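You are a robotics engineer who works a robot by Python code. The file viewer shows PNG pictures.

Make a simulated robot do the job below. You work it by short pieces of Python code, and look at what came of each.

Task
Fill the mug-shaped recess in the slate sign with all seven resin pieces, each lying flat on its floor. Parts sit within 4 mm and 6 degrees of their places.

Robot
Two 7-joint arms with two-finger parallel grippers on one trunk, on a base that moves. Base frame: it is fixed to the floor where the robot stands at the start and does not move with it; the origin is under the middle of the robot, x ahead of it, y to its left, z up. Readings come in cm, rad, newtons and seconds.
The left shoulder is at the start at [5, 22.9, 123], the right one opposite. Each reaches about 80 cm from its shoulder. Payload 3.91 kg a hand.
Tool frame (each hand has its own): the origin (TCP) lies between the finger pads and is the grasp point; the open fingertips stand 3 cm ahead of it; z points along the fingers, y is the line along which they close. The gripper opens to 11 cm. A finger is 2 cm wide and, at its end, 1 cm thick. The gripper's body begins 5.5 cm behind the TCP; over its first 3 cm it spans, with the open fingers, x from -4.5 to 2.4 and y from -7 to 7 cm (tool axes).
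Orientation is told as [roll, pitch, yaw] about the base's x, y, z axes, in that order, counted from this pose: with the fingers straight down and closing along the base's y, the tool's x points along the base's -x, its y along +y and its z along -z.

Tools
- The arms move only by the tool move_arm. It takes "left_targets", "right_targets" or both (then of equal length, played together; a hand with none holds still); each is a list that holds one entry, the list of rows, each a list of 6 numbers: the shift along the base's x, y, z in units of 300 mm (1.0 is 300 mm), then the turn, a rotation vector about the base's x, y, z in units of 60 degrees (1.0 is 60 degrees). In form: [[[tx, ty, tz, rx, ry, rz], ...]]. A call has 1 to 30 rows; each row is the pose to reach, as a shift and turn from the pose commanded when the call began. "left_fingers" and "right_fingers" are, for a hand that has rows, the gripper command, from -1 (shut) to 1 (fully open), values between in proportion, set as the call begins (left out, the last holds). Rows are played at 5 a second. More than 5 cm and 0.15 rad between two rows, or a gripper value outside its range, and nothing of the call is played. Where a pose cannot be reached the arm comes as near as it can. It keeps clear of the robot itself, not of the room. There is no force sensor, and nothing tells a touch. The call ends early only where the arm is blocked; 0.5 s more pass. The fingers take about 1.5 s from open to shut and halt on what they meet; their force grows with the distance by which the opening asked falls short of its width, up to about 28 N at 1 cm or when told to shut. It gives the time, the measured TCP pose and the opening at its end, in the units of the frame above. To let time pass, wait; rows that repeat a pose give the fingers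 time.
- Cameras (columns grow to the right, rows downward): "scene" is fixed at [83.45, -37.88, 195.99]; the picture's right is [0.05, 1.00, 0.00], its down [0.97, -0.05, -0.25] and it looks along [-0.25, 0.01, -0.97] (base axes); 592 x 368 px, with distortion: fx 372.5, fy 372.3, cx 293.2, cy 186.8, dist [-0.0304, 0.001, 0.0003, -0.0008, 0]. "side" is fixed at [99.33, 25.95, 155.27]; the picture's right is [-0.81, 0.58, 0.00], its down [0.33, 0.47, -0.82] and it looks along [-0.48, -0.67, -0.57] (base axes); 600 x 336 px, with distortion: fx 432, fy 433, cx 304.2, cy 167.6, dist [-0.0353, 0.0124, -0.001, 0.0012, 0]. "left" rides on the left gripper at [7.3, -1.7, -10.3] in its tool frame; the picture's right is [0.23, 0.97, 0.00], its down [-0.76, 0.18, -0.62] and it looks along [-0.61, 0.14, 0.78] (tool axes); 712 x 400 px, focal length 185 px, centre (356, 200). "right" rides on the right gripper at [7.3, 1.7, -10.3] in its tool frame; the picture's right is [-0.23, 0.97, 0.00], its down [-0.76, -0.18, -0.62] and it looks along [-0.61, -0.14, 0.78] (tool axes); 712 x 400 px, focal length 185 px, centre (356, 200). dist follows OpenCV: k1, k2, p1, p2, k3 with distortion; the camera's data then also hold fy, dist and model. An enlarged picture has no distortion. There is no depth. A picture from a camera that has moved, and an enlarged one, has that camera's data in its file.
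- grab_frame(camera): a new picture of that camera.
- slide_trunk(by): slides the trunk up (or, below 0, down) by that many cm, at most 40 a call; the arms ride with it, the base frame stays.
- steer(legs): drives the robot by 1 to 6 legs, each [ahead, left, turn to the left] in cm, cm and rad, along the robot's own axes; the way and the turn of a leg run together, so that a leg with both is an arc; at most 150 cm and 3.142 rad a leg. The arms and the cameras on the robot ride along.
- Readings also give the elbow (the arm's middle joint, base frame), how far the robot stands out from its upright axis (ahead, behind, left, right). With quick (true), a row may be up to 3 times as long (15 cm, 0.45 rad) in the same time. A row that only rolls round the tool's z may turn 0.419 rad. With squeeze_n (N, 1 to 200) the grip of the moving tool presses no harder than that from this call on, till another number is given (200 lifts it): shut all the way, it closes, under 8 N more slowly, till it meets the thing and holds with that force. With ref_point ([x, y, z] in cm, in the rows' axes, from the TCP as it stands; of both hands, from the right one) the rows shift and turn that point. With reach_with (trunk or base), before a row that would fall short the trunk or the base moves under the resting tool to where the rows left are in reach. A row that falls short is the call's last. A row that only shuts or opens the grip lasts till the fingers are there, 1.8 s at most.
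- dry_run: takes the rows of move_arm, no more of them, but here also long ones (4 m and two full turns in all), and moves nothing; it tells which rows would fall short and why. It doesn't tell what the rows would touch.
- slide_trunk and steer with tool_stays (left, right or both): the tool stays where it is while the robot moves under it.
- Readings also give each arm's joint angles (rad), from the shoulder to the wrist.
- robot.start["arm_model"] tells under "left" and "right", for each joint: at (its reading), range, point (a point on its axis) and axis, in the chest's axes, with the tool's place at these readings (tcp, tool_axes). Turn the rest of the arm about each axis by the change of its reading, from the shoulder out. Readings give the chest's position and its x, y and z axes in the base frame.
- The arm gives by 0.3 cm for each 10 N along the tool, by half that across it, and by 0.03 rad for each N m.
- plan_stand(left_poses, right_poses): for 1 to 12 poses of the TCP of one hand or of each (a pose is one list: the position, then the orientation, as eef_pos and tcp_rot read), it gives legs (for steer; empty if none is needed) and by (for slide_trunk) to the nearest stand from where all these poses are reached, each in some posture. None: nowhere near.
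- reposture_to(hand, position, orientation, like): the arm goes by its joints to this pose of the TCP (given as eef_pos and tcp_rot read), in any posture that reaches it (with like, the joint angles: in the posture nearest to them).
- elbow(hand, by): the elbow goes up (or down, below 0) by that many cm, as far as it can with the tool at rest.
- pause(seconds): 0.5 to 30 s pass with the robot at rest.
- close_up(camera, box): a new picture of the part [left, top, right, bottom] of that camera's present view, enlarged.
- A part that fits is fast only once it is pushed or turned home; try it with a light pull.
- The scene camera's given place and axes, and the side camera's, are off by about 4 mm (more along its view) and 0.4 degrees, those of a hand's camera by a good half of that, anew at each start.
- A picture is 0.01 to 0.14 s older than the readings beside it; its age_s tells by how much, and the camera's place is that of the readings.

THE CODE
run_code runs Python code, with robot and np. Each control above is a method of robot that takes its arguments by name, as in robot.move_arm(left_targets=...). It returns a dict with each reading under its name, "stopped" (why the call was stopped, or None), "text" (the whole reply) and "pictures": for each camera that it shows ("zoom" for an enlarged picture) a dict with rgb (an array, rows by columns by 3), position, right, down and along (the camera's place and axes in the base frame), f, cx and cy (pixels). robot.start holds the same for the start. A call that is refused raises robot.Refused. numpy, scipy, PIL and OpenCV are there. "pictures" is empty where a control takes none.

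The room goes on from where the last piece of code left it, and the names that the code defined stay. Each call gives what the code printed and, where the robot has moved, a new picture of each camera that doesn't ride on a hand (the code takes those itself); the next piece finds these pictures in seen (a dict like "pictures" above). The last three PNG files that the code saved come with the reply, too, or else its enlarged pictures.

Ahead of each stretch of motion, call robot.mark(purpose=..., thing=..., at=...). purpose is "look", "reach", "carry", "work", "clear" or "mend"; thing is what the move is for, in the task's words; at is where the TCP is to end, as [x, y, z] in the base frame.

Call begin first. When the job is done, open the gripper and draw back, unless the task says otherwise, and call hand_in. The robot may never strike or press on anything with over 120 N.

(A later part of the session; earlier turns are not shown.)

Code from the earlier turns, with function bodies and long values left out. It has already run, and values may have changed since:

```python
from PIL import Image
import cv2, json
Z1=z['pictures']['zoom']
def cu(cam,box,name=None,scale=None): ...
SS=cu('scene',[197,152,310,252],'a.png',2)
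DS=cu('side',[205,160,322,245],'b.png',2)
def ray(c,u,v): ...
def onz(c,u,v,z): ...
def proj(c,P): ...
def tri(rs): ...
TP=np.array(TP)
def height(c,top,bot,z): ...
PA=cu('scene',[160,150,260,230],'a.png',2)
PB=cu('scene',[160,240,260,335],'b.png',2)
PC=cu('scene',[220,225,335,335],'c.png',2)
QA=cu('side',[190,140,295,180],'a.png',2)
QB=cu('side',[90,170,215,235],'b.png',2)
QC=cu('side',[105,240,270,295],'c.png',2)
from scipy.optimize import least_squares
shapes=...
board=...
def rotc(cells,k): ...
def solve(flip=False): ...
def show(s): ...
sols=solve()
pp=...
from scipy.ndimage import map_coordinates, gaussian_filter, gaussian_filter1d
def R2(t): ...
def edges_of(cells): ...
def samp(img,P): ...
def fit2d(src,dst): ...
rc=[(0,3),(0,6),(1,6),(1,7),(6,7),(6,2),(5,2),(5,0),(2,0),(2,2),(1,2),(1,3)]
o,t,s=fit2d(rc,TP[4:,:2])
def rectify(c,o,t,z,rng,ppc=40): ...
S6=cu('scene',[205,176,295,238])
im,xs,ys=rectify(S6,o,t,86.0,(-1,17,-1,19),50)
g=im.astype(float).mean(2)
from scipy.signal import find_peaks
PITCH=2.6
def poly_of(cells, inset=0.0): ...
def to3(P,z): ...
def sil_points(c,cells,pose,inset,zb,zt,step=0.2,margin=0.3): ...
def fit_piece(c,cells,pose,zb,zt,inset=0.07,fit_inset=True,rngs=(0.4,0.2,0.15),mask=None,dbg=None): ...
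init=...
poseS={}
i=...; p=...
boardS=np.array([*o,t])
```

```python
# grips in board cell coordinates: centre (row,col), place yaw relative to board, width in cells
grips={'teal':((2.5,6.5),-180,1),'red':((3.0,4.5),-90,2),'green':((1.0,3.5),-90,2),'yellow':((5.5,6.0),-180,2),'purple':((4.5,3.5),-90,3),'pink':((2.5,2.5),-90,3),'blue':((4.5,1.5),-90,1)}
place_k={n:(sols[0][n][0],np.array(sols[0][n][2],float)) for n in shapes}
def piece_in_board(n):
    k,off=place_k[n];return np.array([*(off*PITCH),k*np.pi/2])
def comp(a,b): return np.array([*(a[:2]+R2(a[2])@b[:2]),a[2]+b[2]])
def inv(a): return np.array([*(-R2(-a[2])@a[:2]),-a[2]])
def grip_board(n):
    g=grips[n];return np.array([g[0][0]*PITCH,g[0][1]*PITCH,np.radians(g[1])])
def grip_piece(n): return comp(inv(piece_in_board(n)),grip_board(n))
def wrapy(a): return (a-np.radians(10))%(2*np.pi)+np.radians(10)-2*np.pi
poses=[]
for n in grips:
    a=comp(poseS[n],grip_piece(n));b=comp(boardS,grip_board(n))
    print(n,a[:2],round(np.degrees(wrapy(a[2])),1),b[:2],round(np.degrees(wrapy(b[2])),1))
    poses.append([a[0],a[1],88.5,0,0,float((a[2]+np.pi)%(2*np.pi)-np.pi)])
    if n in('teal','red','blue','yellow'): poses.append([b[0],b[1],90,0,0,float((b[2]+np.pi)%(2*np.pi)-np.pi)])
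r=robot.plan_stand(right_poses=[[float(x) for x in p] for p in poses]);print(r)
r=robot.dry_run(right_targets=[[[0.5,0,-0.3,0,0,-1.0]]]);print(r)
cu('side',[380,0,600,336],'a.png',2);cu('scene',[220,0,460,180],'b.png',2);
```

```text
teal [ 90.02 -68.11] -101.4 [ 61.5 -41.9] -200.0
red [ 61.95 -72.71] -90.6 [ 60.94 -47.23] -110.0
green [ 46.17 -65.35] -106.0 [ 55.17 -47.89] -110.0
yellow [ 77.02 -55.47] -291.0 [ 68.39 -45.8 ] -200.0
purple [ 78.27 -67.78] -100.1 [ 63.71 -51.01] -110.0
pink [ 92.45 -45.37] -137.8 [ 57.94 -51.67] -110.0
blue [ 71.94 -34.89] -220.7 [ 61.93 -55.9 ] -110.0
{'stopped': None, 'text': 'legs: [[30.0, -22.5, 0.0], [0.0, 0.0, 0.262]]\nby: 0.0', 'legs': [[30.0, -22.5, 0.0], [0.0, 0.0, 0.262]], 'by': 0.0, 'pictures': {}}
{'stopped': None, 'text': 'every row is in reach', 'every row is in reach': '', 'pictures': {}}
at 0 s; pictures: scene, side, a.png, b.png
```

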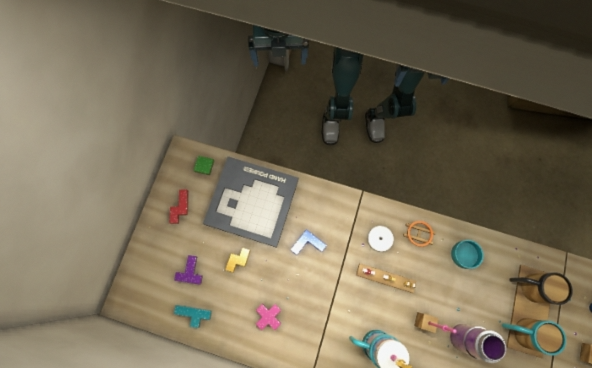

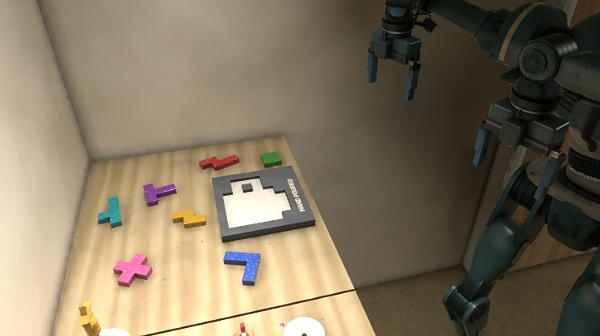

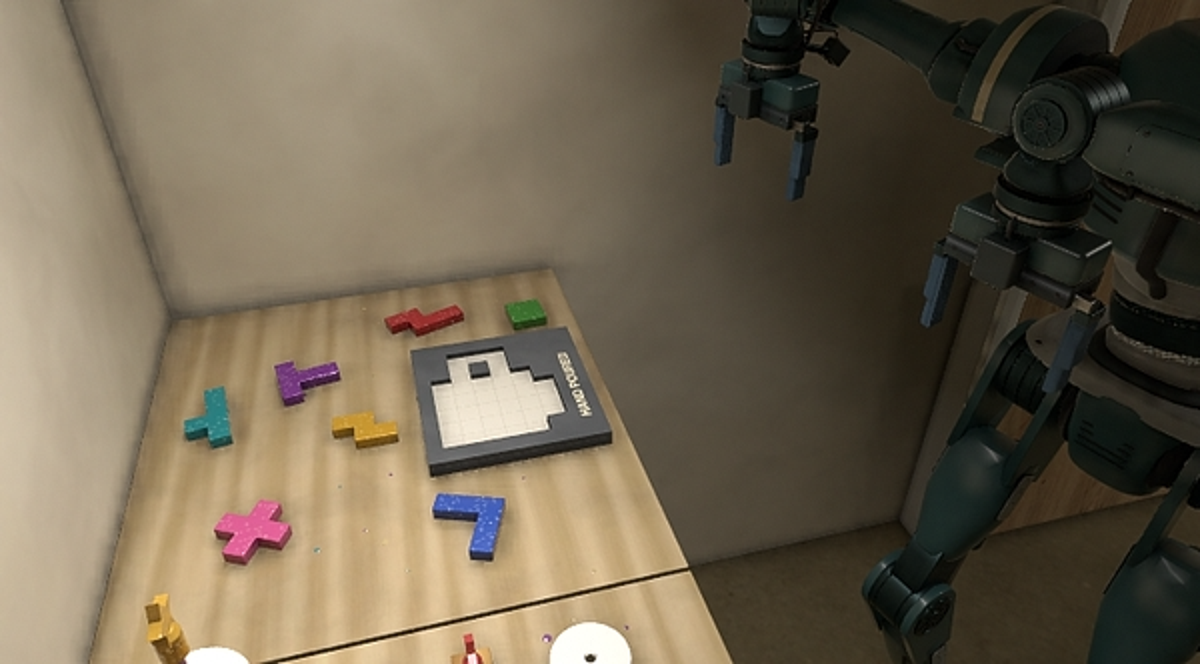

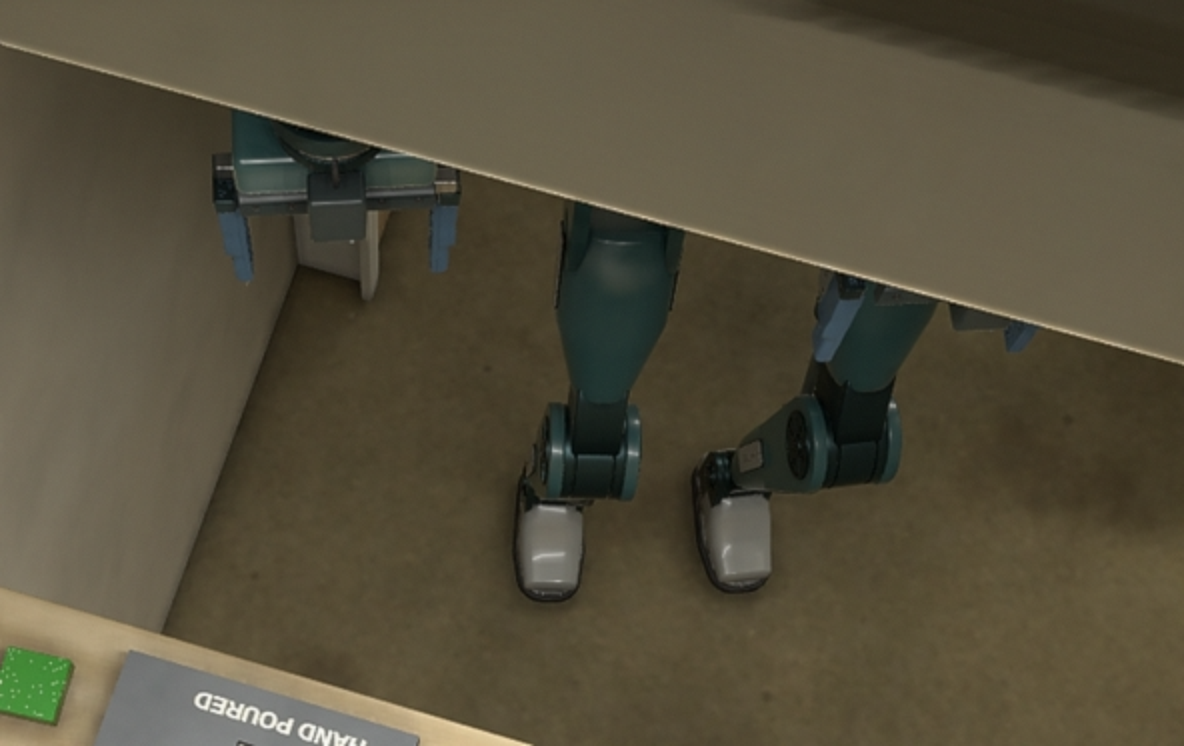

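```python
from scipy.spatial.transform import Rotation as Rot
AM=robot.start['arm_model']
def fk(q,hand='right'):
    m=AM[hand];Rm=np.eye(3);p=np.zeros(3);pts=[]
    for i in range(7):
        a=np.array(m['axis'][i]);a=a/np.linalg.norm(a);c=np.array(m['point'][i])
        pts.append(Rm@c+p)
        Ri=Rot.from_rotvec(a*(q[i]-m['at'][i])).as_matrix()
        p=Rm@(c-Ri@c)+p;Rm=Rm@Ri
    return Rm@np.array(m['tcp'])+p,Rm@np.array(m['tool_axes']).T,np.array(pts)
R0=np.diag([-1.,1,-1])
def Rtool(rpy): return Rot.from_euler('xyz',rpy).as_matrix()@R0
def ik(p,yaw,q0,hand='right',elz=None,w=0.3):
    Rt=Rtool([0,0,yaw]);rg=np.array(AM[hand]['range'])
    def res(q):
        P,Rm,pts=fk(q,hand)
        r=[P-p,30*Rot.from_matrix(Rm@Rt.T).as_rotvec(),w*0.1*(q-q0)]
        if elz is not None: r.append([0.2*(pts[3][2]-elz)])
        return np.concatenate(r)
    r=least_squares(res,np.clip(q0,rg[:,0]+.03,rg[:,1]-.03),bounds=(rg[:,0]+.02,rg[:,1]-.02))
    return r.x,np.linalg.norm(r.fun[:6])
A=cu('side',[380,0,600,336]);B=cu('scene',[220,0,460,180])
for px in [(165,630),(298,265)]:
    P=onz(B,px[0]/2,px[1]/2,0);print('wall',P,P[:2]@R2(t))
print('knee',tri([ray(B,600/2,470/2),ray(A,915/2,595/2)]))
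print('hip',tri([ray(B,620/2,240/2),ray(A,985/2,450/2)]))
def stand_eval(u,v,h,elz=None):
    base=R2(t)@np.array([u,v]);print('base',base,'heading',h)
    q=np.array(AM['right']['at'])
    for n in grips:
        for nm,a in(('pick',comp(poseS[n],grip_piece(n))),('place',comp(boardS,grip_board(n)))):
            yaw=wrapy(a[2])
            if n=='yellow' and nm=='pick': yaw+=np.pi
            pl=R2(-h)@(a[:2]-base)
            q0=q.copy();q0[6]=-(yaw-h)-np.pi-0.4
            q,e=ik(np.array([*pl,88.5-122.9]),yaw-h,q0,elz=elz)
            el=fk(q)[2][3];ew=(R2(h)@el[:2]+base)@R2(t)
            print(n,nm,q,round(e,2),'elbow uv',ew,round(el[2]+122.9))
stand_eval(36.5,-3,0.262)
G=robot.close_up(camera='right',box=[200,100,600,260])['pictures']['zoom'];Image.fromarray(G['rgb']).save('a.png')
G=robot.grab_frame(camera='left')['pictures']['left'];Image.fromarray(G['rgb']).save('b.png')
```

```text
wall [ 11.13 -66.03   0.  ] [ 33.09 -58.22]
wall [-44.31 -46.07   0.  ] [-25.83 -58.47]
knee (array([ 12.14, -12.29,  47.99]), [np.float64(1.0041540590963514), np.float64(1.0041540590963591)])
hip (array([  1.62, -13.26,  72.06]), [np.float64(0.12766759815865436), np.float64(0.12766759815863668)])
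base [ 33.26 -15.33] heading 0.262
teal pick [ 0.77  1.14 -0.78  0.76 -1.81  1.38 -1.59] 0.0 elbow uv [ 78.55 -35.13] 114
teal place [ 0.43  1.63 -1.22  2.47 -2.21  1.06  1.63] 0.0 elbow uv [ 72.09 -43.94] 123
red pick [ 0.82  2.   -1.76  1.69 -1.26  0.69 -1.79] 0.0 elbow uv [ 63.48 -47.44] 130
red place [ 0.96  1.81 -1.78  2.42 -2.15  0.95 -0.18] 0.0 elbow uv [ 67.41 -46.63] 126
green pick [ 1.07  2.43 -2.17  2.13 -1.74  0.58 -1.37] 0.0 elbow uv [ 49.63 -48.05] 133
green place [ 0.29  1.91 -1.43  2.49 -2.42  0.69  0.07] 0.81 elbow uv [ 69.19 -44.6 ] 131
yellow pick [ 0.59  1.6  -1.12  1.79 -1.67  1.05 -0.72] 0.0 elbow uv [ 72.55 -43.6 ] 123
yellow place [ 0.55  1.63 -1.2   2.23 -1.96  1.04  1.33] 0.0 elbow uv [ 72.09 -43.94] 123
purple pick [ 0.6   1.63 -1.19  1.41 -1.41  1.01 -1.39] 0.0 elbow uv [ 72.14 -43.91] 123
purple place [ 0.6   1.85 -1.43  2.28 -1.97  0.83 -0.34] 0.0 elbow uv [ 68.36 -45.73] 128
pink pick [ 1.05  1.03 -1.27  1.26 -1.77  1.34 -0.26] 0.0 elbow uv [ 81.15 -30.96] 115
pink place [ 0.99  1.99 -1.9   2.4  -2.13  0.84 -0.38] 0.0 elbow uv [ 62.67 -48.12] 128
blue pick [ 1.14  1.25 -1.66  2.17 -1.98  1.25  1.98] 0.0 elbow uv [ 78.92 -36.35] 118
blue place [ 1.15  1.99 -1.91  2.22 -1.91  0.9  -0.64] 0.0 elbow uv [ 62.01 -48.57] 127
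at 0 s; pictures: a.png, b.png
```

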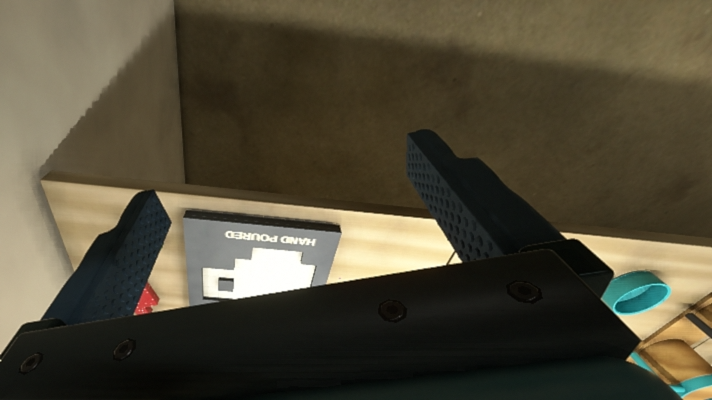

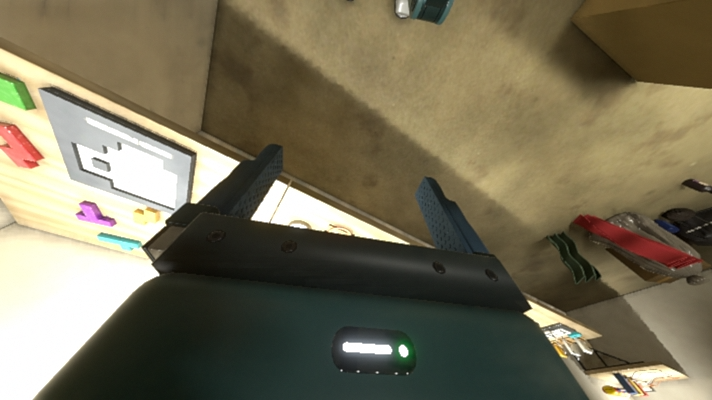

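```python
q=np.array(AM['right']['at'])
for q4 in (0.05,0.2,0.3,0.4,0.5,0.6,0.8,2.2,2.3,2.4,2.45,2.5):
    q[3]=q4;pts=fk(q)[2];print(q4,round(np.linalg.norm(pts[5]-pts[1]),1),end='; ')
print()
def q4eval(S,zs):
    out=[]
    for n in grips:
        for nm,a,z in(('pick',comp(poseS[n],grip_piece(n)),88.5),('place',comp(boardS,grip_board(n)),92.5)):
            out.append(np.linalg.norm([*(a[:2]@R2(t)-S),z+19-zs]))
    return np.round(out,1)
for S in [(53,-18),(54,-16),(54,-18),(52,-18),(55,-14)]:
    for zs in (122.9,127.5): print(S,zs,q4eval(np.array(S),zs))
```

```text
0.05 61.1; 0.2 61.1; 0.3 60.9; 0.4 60.6; 0.5 60.1; 0.6 59.5; 0.8 57.7; 2.2 31.2; 2.3 28.6; 2.4 25.8; 2.45 24.5; 2.5 23.0; 
(53, -18) 122.9 [59.  22.3 44.6 24.  34.1 20.7 42.1 29.3 50.1 28.1 52.2 24.7 32.2 30. ]
(53, -18) 127.5 [60.4 24.9 46.4 26.5 36.4 23.5 43.9 31.4 51.7 30.2 53.8 27.1 34.7 32. ]
(54, -16) 122.9 [58.6 21.5 45.3 23.7 35.4 20.8 41.6 28.6 50.  27.9 51.  24.9 30.8 30.1]
(54, -16) 127.5 [60.  24.3 47.  26.3 37.6 23.7 43.5 30.7 51.6 30.  52.6 27.3 33.4 32.2]
(54, -18) 122.9 [58.1 21.4 43.9 23.2 33.7 20.  41.1 28.4 49.2 27.2 51.3 23.9 31.4 29.2]
(54, -18) 127.5 [59.5 24.2 45.7 25.8 36.  22.9 43.1 30.5 50.8 29.4 52.8 26.4 33.9 31.3]
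(52, -18) 122.9 [59.9 23.1 45.3 24.9 34.4 21.4 43.  30.2 51.  28.9 53.2 25.5 33.1 30.8]
(52, -18) 127.5 [61.3 25.7 47.  27.3 36.7 24.2 44.8 32.2 52.5 31.  54.7 27.9 35.4 32.8]
(55, -14) 122.9 [58.3 21.  46.1 23.7 36.7 21.2 41.2 28.  50.  27.8 49.9 25.3 29.6 30.5]
(55, -14) 127.5 [59.7 23.8 47.8 26.2 38.9 24.  43.1 30.2 51.6 30.  51.5 27.7 32.2 32.5]
at 0 s; pictures: none, as the robot has not moved
```

```python
def leg_to(cur,goal):
    d=R2(-cur[2])@(np.array(goal[:2])-np.array(cur[:2]));th=goal[2]-cur[2]
    M=np.eye(2) if abs(th)<1e-4 else np.array([[np.sin(th),-(1-np.cos(th))],[1-np.cos(th),np.sin(th)]])/th
    a=np.linalg.solve(M,d);return [float(a[0]),float(a[1]),float(th)]
goal=[*(R2(t)@np.array([36.5,-1.0])),0.262]
L=leg_to([0,0,0],goal);print(goal,L)
robot.mark(purpose='reach',thing='teal resin piece',at=[90.0,-68.1,88.5])
r=robot.steer(legs=[L]);print(r['text']);last=r
H=robot.grab_frame(camera='right');print(H['text']);H0=H['pictures']['right'];Image.fromarray(H0['rgb']).save('a.png')
```

```text
[np.float64(33.94600947583291), np.float64(-13.450592576784954), 0.262] [31.989576837307776, -17.820489774300377, 0.262]
time_s: 2.6
left_eef_pos: [68.46, -7.38, 113.64]
left_tcp_rot: [0.0, 0.001, 0.259]
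left_grip_width: 10.97
left_joint angles: [1.843, 0.204, -1.536, 1.813, -1.29, 1.593, -1.524]
left_elbow: [60.26, 21.89, 131.41]
right_eef_pos: [71.29, -43.69, 114.95]
right_tcp_rot: [0.0, -0.001, 0.259]
right_grip_width: 11.01
right_joint angles: [0.77, 1.742, -0.422, 2.234, -1.251, 1.768, -2.545]
right_elbow: [50.65, -64.45, 127.61]
trunk travel left (down, up): [-45.0, 5.3]
robot x, y, heading: [33.72, -13.84, 0.261]
stands out: [41.2, 29.5, 31.9, 60.3]
chest position: [33.85, -13.54, 123.07]
chest axes: [[0.967, 0.2547, -0.0004], [-0.2547, 0.967, 0.0002], [0.0004, -0.0001, 1.0]]
taken
at 3 s; pictures: scene, side, a.png
```

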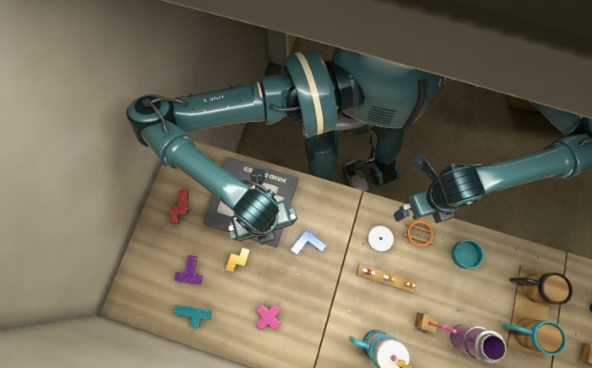

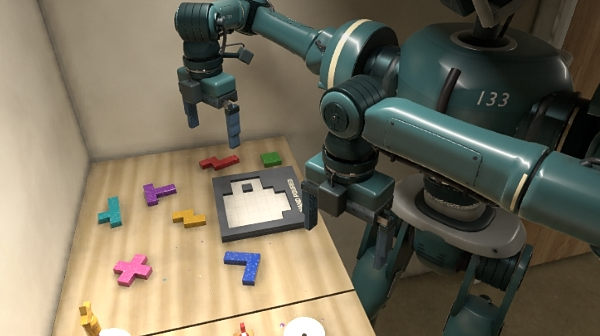

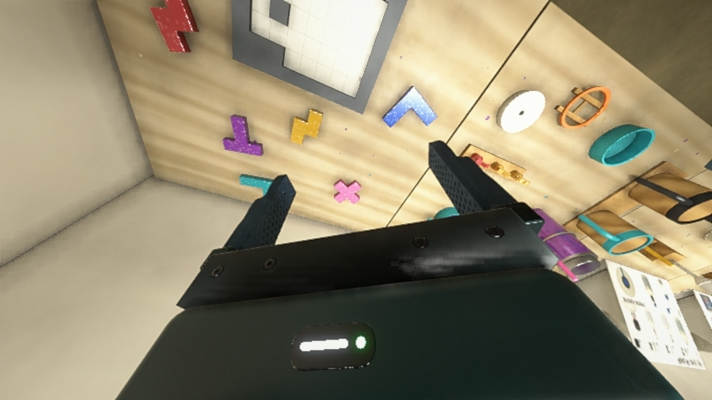

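```python
def snap(cam,box=None,name=None,scale=None):
    r=robot.close_up(camera=cam,box=[float(b) for b in box]) if box is not None else robot.grab_frame(camera=cam)
    c=r['pictures']['zoom' if box is not None else cam]
    c['cam']=cam
    if name:
        im=Image.fromarray(c['rgb'])
        if scale: im=im.resize((int(im.width*scale),int(im.height*scale)),Image.BICUBIC)
        im.save(name)
    return c
F1=snap('right',[210,160,330,228],'a.png',1.5)
F2=snap('right',[400,130,520,198],'b.png',1.5)
V0=snap('right',[210,0,450,135],'c.png',1.5)
for z in (F1,F2,V0,H0): print({a:(b if a!='rgb' else b.shape) for a,b in z.items()})
print(repr(last['right_eef_pos']),last['right_tcp_rot'],[float(x) for x in H0['position']],[float(x) for x in H0['along']])
```

```text
{'position': array([ 63.72, -43.84, 125.26]), 'right': array([-0.03,  1.  ,  0.  ]), 'down': array([0.78, 0.02, 0.62]), 'along': array([ 0.62,  0.02, -0.78]), 'f': 1085.8, 'cx': 861.9, 'cy': 235.3, 'age_s': 0.039, 'rgb': (400, 712, 3), 'cam': 'right'}
{'position': array([ 63.72, -43.84, 125.26]), 'right': array([-0.03,  1.  ,  0.  ]), 'down': array([0.78, 0.02, 0.62]), 'along': array([ 0.62,  0.02, -0.78]), 'f': 1085.8, 'cx': -255.8, 'cy': 411.8, 'age_s': 0.039, 'rgb': (400, 712, 3), 'cam': 'right'}
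{'position': array([ 63.72, -43.84, 125.26]), 'right': array([-0.03,  1.  ,  0.  ]), 'down': array([0.78, 0.02, 0.62]), 'along': array([ 0.62,  0.02, -0.78]), 'f': 546.9, 'cx': 433.0, 'cy': 592.6, 'age_s': 0.039, 'rgb': (400, 712, 3), 'cam': 'right'}
{'position': array([ 63.72, -43.84, 125.26]), 'right': array([-0.03,  1.  ,  0.  ]), 'down': array([0.78, 0.02, 0.62]), 'along': array([ 0.62,  0.02, -0.78]), 'f': 184.6, 'cx': 356.0, 'cy': 200.0, 'age_s': 0.039, 'rgb': (400, 712, 3)}
[71.29, -43.69, 114.95] [0.0, -0.001, 0.259] [63.72, -43.84, 125.26] [0.6208, 0.019, -0.7837]
at 3 s; pictures: a.png, b.png, c.png
```

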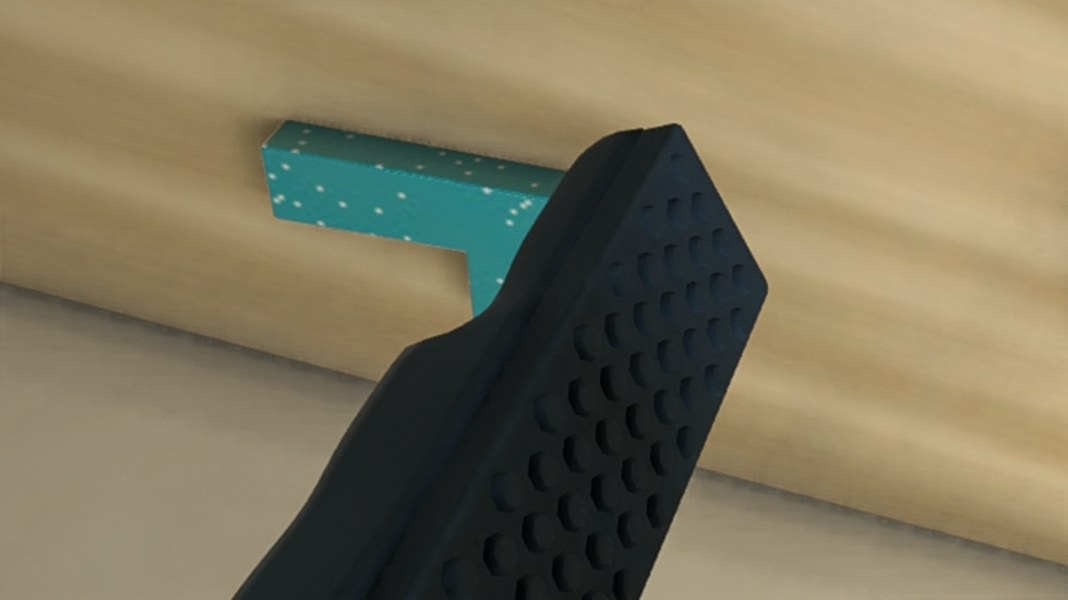

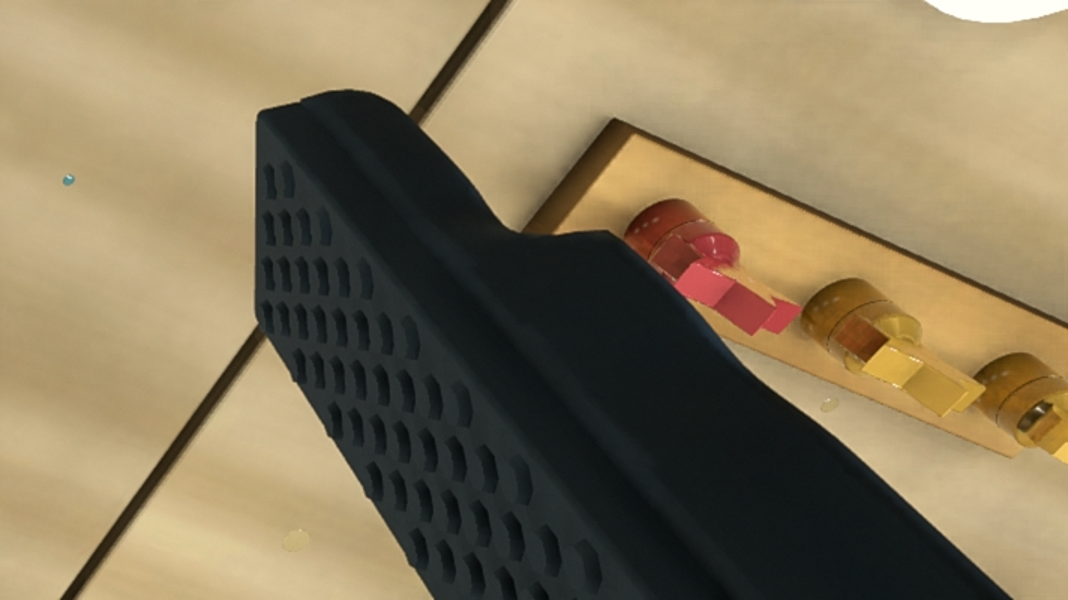

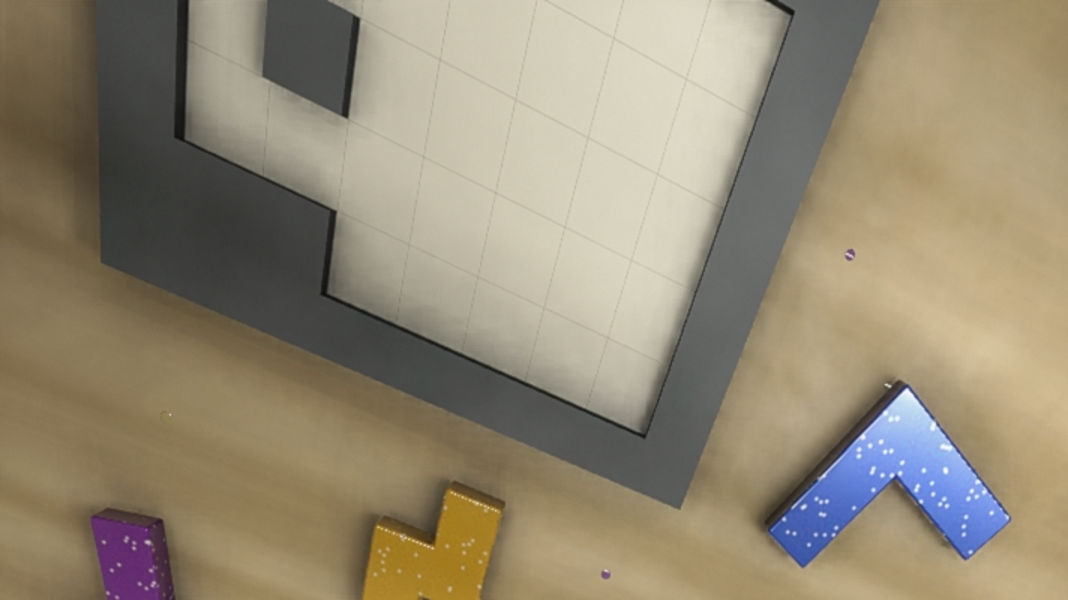

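```python
def T4(Rm,p):
    T=np.eye(4);T[:3,:3]=Rm;T[:3,3]=p;return T
def T2(p,z): return T4(Rot.from_euler('z',p[2]).as_matrix(),[p[0],p[1],z])
def dT(x): return T4(Rot.from_rotvec(x[3:6]).as_matrix(),x[:3])
def camT(c):
    U,_,Vt=np.linalg.svd(np.stack([c['right'],c['down'],c['along']],1));return T4(U@Vt,c['position'])
def toolT(r,h='right'): return T4(Rtool(r[h+'_tcp_rot']),r[h+'_eef_pos'])
def ap(T,P): return P@T[:3,:3].T+T[:3,3]
iv=np.linalg.inv
X1=iv(toolT(robot.start))@camT(robot.start['pictures']['right']);X2=iv(toolT(last))@camT(H0);X3=iv(toolT(robot.start,'left'))@camT(robot.start['pictures']['left'])
np.set_printoptions(precision=4);print(X1,X2,X3,sep='\n')
XN=T4(Rot.from_matrix([X1[:3,:3],X2[:3,:3]]).mean().as_matrix(),[7.3,1.74,-10.27])
def pray(c,u,v): return np.array([(u-c['cx'])/c['f'],(v-c['cy'])/c['f'],1.])
fing=[(F1,679,123,-1,1),(F1,769,288,-1,-1),(F2,257,111,1,1),(F2,255,318,1,-1)]
for c,u,v,sy,sx in fing:
    d=XN[:3,:3]@pray(c,u/1.5,v/1.5);o_=XN[:3,3];print(o_+d*(sy*5.5-o_[1])/d[1],o_+d*(3-o_[2])/d[2])
np.set_printoptions(precision=2)

# ---- model-based edge tracker
GEO=dict(D=0.75,c=0.0,x0=-4.42,x1=17.66,y0=-2.3,y1=20.6,H=1.5,ins=0.07,r=0.06,base=1.25)
GK=list(GEO)
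def lin(**k):
    v=np.zeros(len(GK)+1)
    for a,b in k.items(): v[-1 if a=='k' else GK.index(a)]=b
    return v
def gvec(G): return np.array([G[k] for k in GK]+[1.])
def sign_samples(step=0.2):
    S=[]  # (A 3xG, tangent, kind, outward normal of side face, top?)
    bs=set(board)
    for mid,n in edges_of(board):
        d=np.array([-n[1],n[0]])
        for s_ in np.arange(-1.1,1.11,step):
            p=mid*PITCH+d*s_
            for top in (1,0):
                S.append((np.stack([lin(k=p[0],c=n[0]),lin(k=p[1],c=n[1]),lin(D=top)]),[*d,0],'wtop' if top else 'wbot',[*(-n),0]))
    for r_,c_ in board:
        for n in((1,0),(0,1)):
            if (r_+n[0],c_+n[1]) in bs:
                n=np.array(n);d=np.array([-n[1],n[0]])
                for s_ in np.arange(-0.9,0.91,0.3):
                    p=(np.array([r_,c_])+.5+n*.5)*PITCH+d*s_
                    S.append((np.stack([lin(k=p[0]),lin(k=p[1]),lin()]),[*d,0],'grid',[0,0,0]))
    for k_,n in(('x0',-1),('x1',1)):
        for y in np.arange(-2,20.3,0.4): S.append((np.stack([lin(**{k_:1}),lin(k=y),lin(D=1)]),[0,1,0],'otop',[n,0,0]))
    for k_,n in(('y0',-1),('y1',1)):
        for x in np.arange(-4.1,17.4,0.4): S.append((np.stack([lin(k=x),lin(**{k_:1}),lin(D=1)]),[1,0,0],'otop',[0,n,0]))
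    return [np.array([s_[i] for s_ in S]) for i in range(4)]
def piece_samples(cells,step=0.15):
    S=[];V=poly_of(cells,0)
    for i in range(len(V)):
        a,b=V[i],V[(i+1)%len(V)];L=np.linalg.norm(b-a);d=(b-a)/L;n=np.array([d[1],-d[0]])
        for s_ in np.arange(0.3,L-0.29,step):
            p=a+d*s_
            for top in(1,0): S.append((np.stack([lin(k=p[0],ins=-n[0]),lin(k=p[1],ins=-n[1]),lin(H=top)]),[*d,0],'ptop' if top else 'pbot',[*n,0]))
    return [np.array([s_[i] for s_ in S]) for i in range(4)]
SAMP={n:piece_samples(s_) for n,s_ in shapes.items()};SAMP['sign']=sign_samples()
def boxes_of(n,G):
    B=[]
    if n=='sign':
        xs=[G['x0']]+[i*PITCH for i in range(7)]+[G['x1']];ys=[G['y0']]+[i*PITCH for i in range(8)]+[G['y1']]
        for i in range(8):
            for j in range(9):
                if (i-1,j-1) not in board: B.append([[xs[i],ys[j],0],[xs[i+1],ys[j+1],G['D']]])
        B.append([[G['x0'],G['y0'],-G['base']],[G['x1'],G['y1'],0]])
    else:
        S=set(shapes[n]);e=G['ins']
        for r_,c_ in S:
            B.append([[r_*PITCH+e,c_*PITCH+e,0],[(r_+1)*PITCH+(e if (r_+1,c_) in S else -e),(c_+1)*PITCH-e,G['H']]])
            B.append([[r_*PITCH+e,c_*PITCH+e,0],[(r_+1)*PITCH-e,(c_+1)*PITCH+(e if (r_,c_+1) in S else -e),G['H']]])
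    return np.array(B,float)
def hand_boxes(w,m=0.15):
    h=w/2;B=[]
    for s_ in(1,-1):
        for y0,y1,z0,z1,xx in((h,h+1.0,0.3,3.0,1.0),(h,h+1.7,-5.5,0.9,1.1)):
            ys=sorted([s_*y0,s_*y1]);B.append([[-xx-m,ys[0]-m,z0-m],[xx+m,ys[1]+m,z1+m]])
    B.append([[-4.5,-7.3,-8.5],[2.0,7.3,-5.4]])
    return np.array(B)
def hit(o_,P,B,eps=0.03):
    # does segment o_->P pass through any box (shrunk by eps)
    d=P-o_;d=np.where(np.abs(d)<1e-9,1e-9,d)
    t0=((B[None,:,0]+eps*0)-o_)/d[:,None];t1=((B[None,:,1]-eps*0)-o_)/d[:,None]
    a=np.minimum(t0,t1).max(2);b=np.minimum(np.maximum(t0,t1).min(2),1.0)
    L=np.linalg.norm(d,axis=1)[:,None]
    return (((b-np.maximum(a,0))*L)>eps).any(1)
def pj(c,Pc): return np.stack([c['cx']+c['f']*Pc[...,0]/Pc[...,2],c['cy']+c['f']*Pc[...,1]/Pc[...,2]],-1)
PIXOFF=-0.5
def measure(c,Tc,objs,G,names,rng=0.25,occ=(),kinds=None):
    """Tc cam->world, objs name->T. returns obs per object"""
    if 'img' not in c:
        c['img']=gaussian_filter(c['rgb'].astype(np.float32),(0.6,0.6,0))
    img=c['img'];g=gvec(G);out={};Hh,Ww=img.shape[:2]
    blockers=[(T,boxes_of(n,G),n) for n,T in objs.items()]+[(T,B,'hand') for T,B in occ]
    for n in names:
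        A,D,K,N=SAMP[n];To=objs[n];P=A@g;Tco=iv(Tc)@To;cam=ap(iv(To),Tc[:3,3])
        v=cam-P;dist=np.linalg.norm(v,axis=1);v/=dist[:,None];fa=(v*N).sum(1)
        Pc=ap(Tco,P);ok=Pc[:,2]>1;Pc[~ok,2]=1;uv=pj(c,Pc)
        ok&=(uv[:,0]>6)&(uv[:,0]<Ww-7)&(uv[:,1]>6)&(uv[:,1]<Hh-7)
        hz=G['D'] if n=='sign' else G['H']
        sidew=fa*hz   # apparent width of the side face
        bot=(K=='wbot')|(K=='pbot')
        ok&=~(bot&(sidew<max(0.2,rng*1.3)))
        ok&=~(((K=='wtop'))&(sidew>-0.01)&(sidew<max(0.2,rng*1.3)))
        ok&=~((K=='ptop')&(sidew>0.0)&(sidew<0.3))
        ok&=~((K=='otop')&(sidew>-0.01)&(sidew<0.15))
        if kinds: ok&=np.isin(K,kinds)
        idx=np.where(ok)[0]
        if not len(idx): continue
        m=np.cross(v[idx],D[idx]);m/=np.linalg.norm(m,axis=1)[:,None]
        good=np.ones(len(idx),bool)
        for T,B,nm in blockers:
            Tb=iv(T)@To;ob=ap(Tb,cam)
            if nm==n:
                good&=~hit(ob,P[idx]+v[idx]*0.05,B,0.06)
                isg=(K[idx]=='grid')
                for s_ in(-1,1): good&=~(isg&hit(ob,P[idx]+v[idx]*0.3+s_*m*0.2,B,0.03))
                for s_ in(-1,1): good&=~hit(ob,P[idx]+v[idx]*0.05+s_*D[idx]*0.12,B,0.06)
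            else:
                for s_ in(-1,0,1): good&=~hit(ob,ap(Tb,P[idx]+v[idx]*0.15+s_*m*min(rng,0.12)),B,0.1 if nm=='sign' else 0.02)
        idx=idx[good];m=m[good]
        if not len(idx): continue
        tg=pj(c,ap(Tco,P[idx]+D[idx]*0.05))-uv[idx];tg/=np.linalg.norm(tg,axis=1)[:,None];nn=np.stack([-tg[:,1],tg[:,0]],1)
        sc=np.abs(((pj(c,ap(Tco,P[idx]+m*0.05))-uv[idx])*nn).sum(1))/0.05   # px per cm
        res=[]
        for j,i in enumerate(idx):
            R_=max(rng*sc[j],2.0);ss=np.arange(-R_-4,R_+4.01,0.25)
            tt=np.linspace(-1,1,5)*max(0.07*sc[j],1.5)
            Q=uv[i]+PIXOFF+ss[:,None,None]*nn[j]+tt[None,:,None]*tg[j]
            if Q.min()<0 or Q[...,0].max()>Ww-1 or Q[...,1].max()>Hh-1: continue
            pr=cv2.remap(img,Q[...,0].astype(np.float32),Q[...,1].astype(np.float32),cv2.INTER_LINEAR).mean(1)
            if K[i]=='grid': e=gaussian_filter1d(pr.mean(1),4,order=2,mode='nearest')*16;thr=0.5
            else:
                e=np.linalg.norm(gaussian_filter1d(pr,3,axis=0,order=1,mode='nearest'),axis=1)*4;thr=3
                if n!='sign':
                    ch=pr/(pr.sum(1,keepdims=True)+20);e=e*0.5+np.linalg.norm(gaussian_filter1d(ch,3,axis=0,order=1,mode='nearest'),axis=1)*4*200
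            w_=np.where(np.abs(ss)<=R_)[0];k=w_[e[w_].argmax()]
            if k in(w_[0],w_[-1]) or e[k]<thr: continue
            dl=0.5*(e[k-1]-e[k+1])/(e[k-1]-2*e[k]+e[k+1]-1e-9)
            res.append((i,uv[i]+(ss[k]+0.25*dl)*nn[j],nn[j],sc[j],fa[i]))
        if res:
            I=np.array([x[0] for x in res]);fa_=np.array([x[4] for x in res]);Ar=A[I].copy();Kk=K[I].astype('U6')
            if n!='sign':
                # rounded edges: the silhouette lies on the fillet
                for j,i in enumerate(I):
                    zs=1 if K[i]=='ptop' else -1
                    if K[i]=='ptop' and fa_[j]>0: Kk[j]='pcr';mm=(N[i]+np.array([0,0,1]))/2**.5
                    else:
                        mm=np.cross(v[i],D[i]);mm/=np.linalg.norm(mm);mm*=np.sign(mm@(N[i]+np.array([0,0,zs])))
                    Ar[j,:,GK.index('r')]+=mm-N[i]-np.array([0,0,zs])
            out[n]=dict(A=Ar,uv=np.array([x[1] for x in res]),n=np.array([x[2] for x in res]),sc=np.array([x[3] for x in res]),K=Kk,I=I)
    return out
def resid(c,Tco,ob,g): return ((pj(c,ap(Tco,ob['A']@g))-ob['uv'])*ob['n']).sum(1)/ob['sc']   # cm
def draw(c,Tc,objs,G,obs,name,scale=1.5):
    im=cv2.resize(c['rgb'],None,fx=scale,fy=scale,interpolation=cv2.INTER_CUBIC).copy();g=gvec(G)
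    for n,ob in obs.items():
        r_=resid(c,iv(Tc)@objs[n],ob,g);uv=pj(c,ap(iv(Tc)@objs[n],ob['A']@g))
        for p,e in zip(uv,r_): cv2.circle(im,(int(round((p[0]*scale-.5)*8)),int(round((p[1]*scale-.5)*8))),9,(0,255,0) if abs(e)<0.03 else (255,0,0),-1,cv2.LINE_AA,3)
    Image.fromarray(im).save(name)
def pnp(cs,Tc,objs,G,names,rngs=(0.6,0.3,0.15,0.1),occ=(),kinds=None):
    for rg in rngs:
        obs=[measure(c,Tc,objs,G,names,rg,occ,kinds) for c in cs];g=gvec(G)
        def f(x):
            T=iv(Tc@dT(x));return np.concatenate([resid(c,T@objs[n],ob,g) for c,o_ in zip(cs,obs) for n,ob in o_.items()]+[x[:3]*0.02,x[3:]*1.0])
        r=least_squares(f,np.zeros(6),loss='cauchy',f_scale=max(0.015,rg/6),x_scale=[1,1,1,.03,.03,.03]);Tc=Tc@dT(r.x)
    return Tc,obs,np.median(np.abs(r.fun))
objs={n:T2(poseS[n],84.7) for n in shapes};objs['sign']=T2(boardS+np.array([-0.06,0,0]),86.0)
occ=[(toolT(last),hand_boxes(11))]
Tc,obs,e=pnp([V0],camT(V0),objs,GEO,list(objs),occ=occ);print(e,Tc[:3,3]-camT(V0)[:3,3],np.degrees(Rot.from_matrix(Tc[:3,:3]@camT(V0)[:3,:3].T).as_rotvec()))
draw(V0,Tc,objs,GEO,obs[0],'a.png')
```

```text
[[ -0.229   -0.7619  -0.6059   7.238 ]
 [  0.9734  -0.1785  -0.1434   1.7472]
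 [  0.0011  -0.6226   0.7825 -10.2772]
 [  0.       0.       0.       1.    ]]
[[ -0.2283  -0.7634  -0.6042   7.3456]
 [  0.9736  -0.1799  -0.1407   1.7938]
 [ -0.0013  -0.6204   0.7843 -10.3174]
 [  0.       0.       0.       1.    ]]
[[  0.2276  -0.7616  -0.6068   7.37  ]
 [  0.9738   0.1778   0.142   -1.7502]
 [ -0.0003  -0.6232   0.7821 -10.1883]
 [  0.       0.       0.       1.    ]]
[ 1.1449 -5.5     2.7712] [ 1.0369 -5.627   3.    ]
[-0.7976 -5.5     2.7912] [-0.927  -5.6157  3.    ]
[1.4987 5.5    2.1097] [1.0815 5.7704 3.    ]
[-0.3438  5.5     2.1087] [-0.8942  5.7707  3.    ]
0.012380059176082625 [-0.57  0.32 -0.8 ] [-0.51 -1.29 -0.04]
at 3 s; pictures: a.png
```

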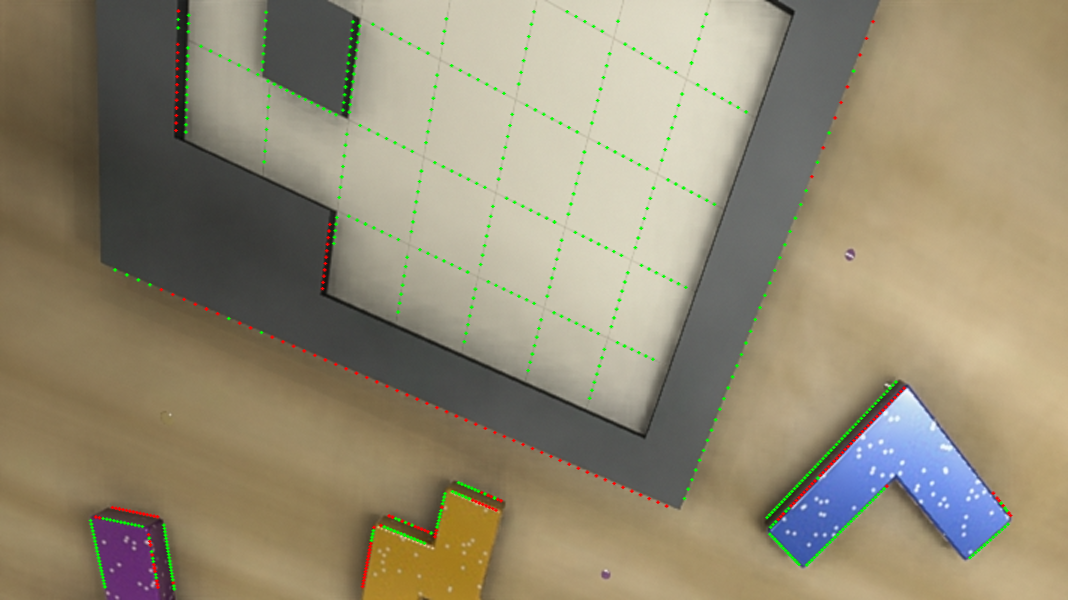

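```python
import time
def tiles(cam,pts3,Tc,c0,zoom=3,pad=8,maxn=8):
    """close-ups that cover the given world points"""
    uv=pj(c0,ap(iv(Tc),pts3));Hh,Ww=c0['rgb'].shape[:2]
    lo=np.maximum(uv.min(0)-pad,0);hi=np.minimum(uv.max(0)+pad,[Ww,Hh])
    if (hi<=lo).any(): return []
    w,h=Ww/zoom,Hh/zoom;nx=int(np.ceil((hi[0]-lo[0])/w));ny=int(np.ceil((hi[1]-lo[1])/h));out=[]
    for i in range(nx):
        for j in range(ny):
            x0=lo[0]+(hi[0]-lo[0])*i/nx;x1=lo[0]+(hi[0]-lo[0])*(i+1)/nx;y0=lo[1]+(hi[1]-lo[1])*j/ny;y1=lo[1]+(hi[1]-lo[1])*(j+1)/ny
            cx_,cy_=(x0+x1)/2,(y0+y1)/2
            cx_=np.clip(cx_,w/2,Ww-w/2);cy_=np.clip(cy_,h/2,Hh-h/2)
            out.append(snap(cam,[cx_-w/2,cy_-h/2,cx_+w/2,cy_+h/2]))
    return out
def objpts(n,T): 
    B=boxes_of(n,GEO);lo=B[:,0].min(0);hi=B[:,1].max(0)
    if n!='sign':
        V=poly_of(shapes[n],0);return ap(T,np.concatenate([to3(V,0),to3(V,1.5)]))
    return ap(T,np.array([[x,y,z] for x in(lo[0],hi[0]) for y in(lo[1],hi[1]) for z in(lo[2],hi[2])]))
cs=[V0]
for n in('red','purple','pink','blue','yellow','teal'): cs+=tiles('right',objpts(n,objs[n]),Tc,H0,zoom=5)
views=[dict(kind='scene',cs=[S6,SS,PA,PB,PC],T0=camT(SS),occ=[],names=list(objs)),dict(kind='side',cs=[DS,QA,QB,QC],T0=camT(DS),occ=[],names=list(objs)),
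dict(kind='hand',cs=cs,T0=camT(V0),w=11,names=list(objs))]
ST=dict(scene=np.zeros(6),side=np.zeros(6),he=np.zeros(6),zt=84.7,G=dict(GEO),P={n:poseS[n].copy() for n in shapes})
ST['P']['sign']=boardS+np.array([-0.06,0,0]);ST['G']['base']=1.3
for v in views: v['d']=np.zeros(6)
def view_T(v,S,d=None):
    d=v['d'] if d is None else d
    if v['kind']=='hand': return v['T0']@dT(d)@dT(S['he'])
    return v['T0']@dT(S[v['kind']])
def view_occ(v,S): return [(v['T0']@dT(v['d'])@iv(XN),hand_boxes(v['w'],0.3))] if v['kind']=='hand' else v['occ']
def objs_of(S): return {n:T2(p,S['zt']+(S['G']['base'] if n=='sign' else 0)) for n,p in S['P'].items()}
def remeasure(v,S,rg,Tc=None):
    O=objs_of(S);O={n:O[n] for n in v['names']}
    v['obs']=[measure(c,view_T(v,S) if Tc is None else Tc,O,S['G'],v['names'],rg,view_occ(v,S)) for c in v['cs']]
def bundle(views,S,fs=0.02,freeG=None,verbose=True):
    names=list(S['P']);hv=[v for v in views if v['kind']=='hand'];freeG=GK if freeG is None else freeG
    x0=np.concatenate([S['scene'],S['side'],S['he'],[S['zt']],[S['G'][k] for k in freeG]]+[S['P'][n] for n in names]+[v['d'] for v in hv])
    def un(x):
        S2=dict(scene=x[:6],side=x[6:12],he=x[12:18],zt=x[18],G=dict(S['G']));i=19
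        for k in freeG: S2['G'][k]=x[i];i+=1
        S2['P']={}
        for n in names: S2['P'][n]=x[i:i+3].copy();i+=3
        return S2,x[i:].reshape(-1,6)
    def f(x,parts=False):
        S2,ds=un(x);O=objs_of(S2);g=gvec(S2['G']);out=[];k=0;pp=[]
        for v in views:
            if v['kind']=='hand': T=iv(view_T(v,S2,ds[k]));k+=1
            else: T=iv(view_T(v,S2))
            rr=np.concatenate([resid(c,T@O[n],ob,g) for c,o_ in zip(v['cs'],v['obs']) for n,ob in o_.items()]);pp.append(rr)
            s_=fs*(1 if v['kind']=='hand' else 1.5)
            out.append(np.sign(rr)*np.sqrt(np.log1p((rr/s_)**2))*0.3)
        if parts: return pp
        w=np.array([1/.4]*3+[1/.007]*3)
        out+=[S2['scene']*w,S2['side']*w,S2['he']*w/0.6,(ds*np.array([1/.05]*3+[1/.001]*3)).ravel()]
        if 'r' in freeG: out.append([(S2['G']['r']-0.06)/0.05])
        return np.concatenate(out)
    r=least_squares(f,x0,x_scale='jac',max_nfev=25);S2,ds=un(r.x);S.update(S2)
    for v,d in zip(hv,ds): v['d']=d
    if verbose:
        print('med res',[(v['kind'],len(p),round(float(np.median(np.abs(p))),3)) for v,p in zip(views,f(r.x,True))])
    return r
def report(S):
    for k in('scene','side','he'): print(k,S[k][:3],np.degrees(S[k][3:]))
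    print('zt',round(S['zt'],3),{k:round(float(x),3) for k,x in S['G'].items()})
    for n,p in S['P'].items(): print(n,p[:2],round(np.degrees(p[2]),2),end=' | ')
    print()
t0=time.time()
for v in views:
    O=objs_of(ST);Tv,obs,e=pnp(v['cs'],view_T(v,ST),O,ST['G'],v['names'],rngs=(0.6,0.3),occ=view_occ(v,ST));remeasure(v,ST,0.3,Tv)
bundle(views,ST,0.15);bundle(views,ST,0.04)
for rg in(0.2,0.12):
    for v in views: remeasure(v,ST,rg)
    bundle(views,ST)
report(ST);print(time.time()-t0)
draw(PB,view_T(views[0],ST),objs_of(ST),ST['G'],views[0]['obs'][3],'a.png',2)
draw(QB,view_T(views[1],ST),objs_of(ST),ST['G'],views[1]['obs'][2],'b.png',2)
draw(DS,view_T(views[1],ST),objs_of(ST),ST['G'],views[1]['obs'][0],'c.png',2)
```

```text
med res [('scene', 3411, 0.012), ('side', 2730, 0.011), ('hand', 2190, 0.011)]
med res [('scene', 3411, 0.01), ('side', 2730, 0.008), ('hand', 2190, 0.009)]
med res [('scene', 3562, 0.008), ('side', 2832, 0.006), ('hand', 2303, 0.007)]
med res [('scene', 3617, 0.008), ('side', 2833, 0.005), ('hand', 2369, 0.007)]
scene [ 0.05 -0.37 -0.5 ] [-0.19  0.02  0.09]
side [ 0.22 -0.26  0.3 ] [ 0.07 -0.11 -0.14]
he [0.04 0.04 0.32] [-0.28 -0.11  0.14]
zt 85.142 {'D': 0.793, 'c': 0.016, 'x0': -4.396, 'x1': 17.602, 'y0': -2.406, 'y1': 20.598, 'H': 1.45, 'ins': 0.078, 'r': 0.029, 'base': 1.327}
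green [ 43.64 -65.61] -16.2 | red [ 54.34 -73.84] -0.78 | purple [ 73.76 -70.7 ] -10.31 | teal [ 88.05 -71.49] -11.61 | yellow [ 71.79 -54.74] -20.3 | pink [ 87.11 -45.01] -47.88 | blue [ 68.41 -33.3 ] -40.9 | sign [ 49.66 -55.44] -20.18 | 
19.67633867263794
at 3 s; pictures: a.png, b.png, c.png
```

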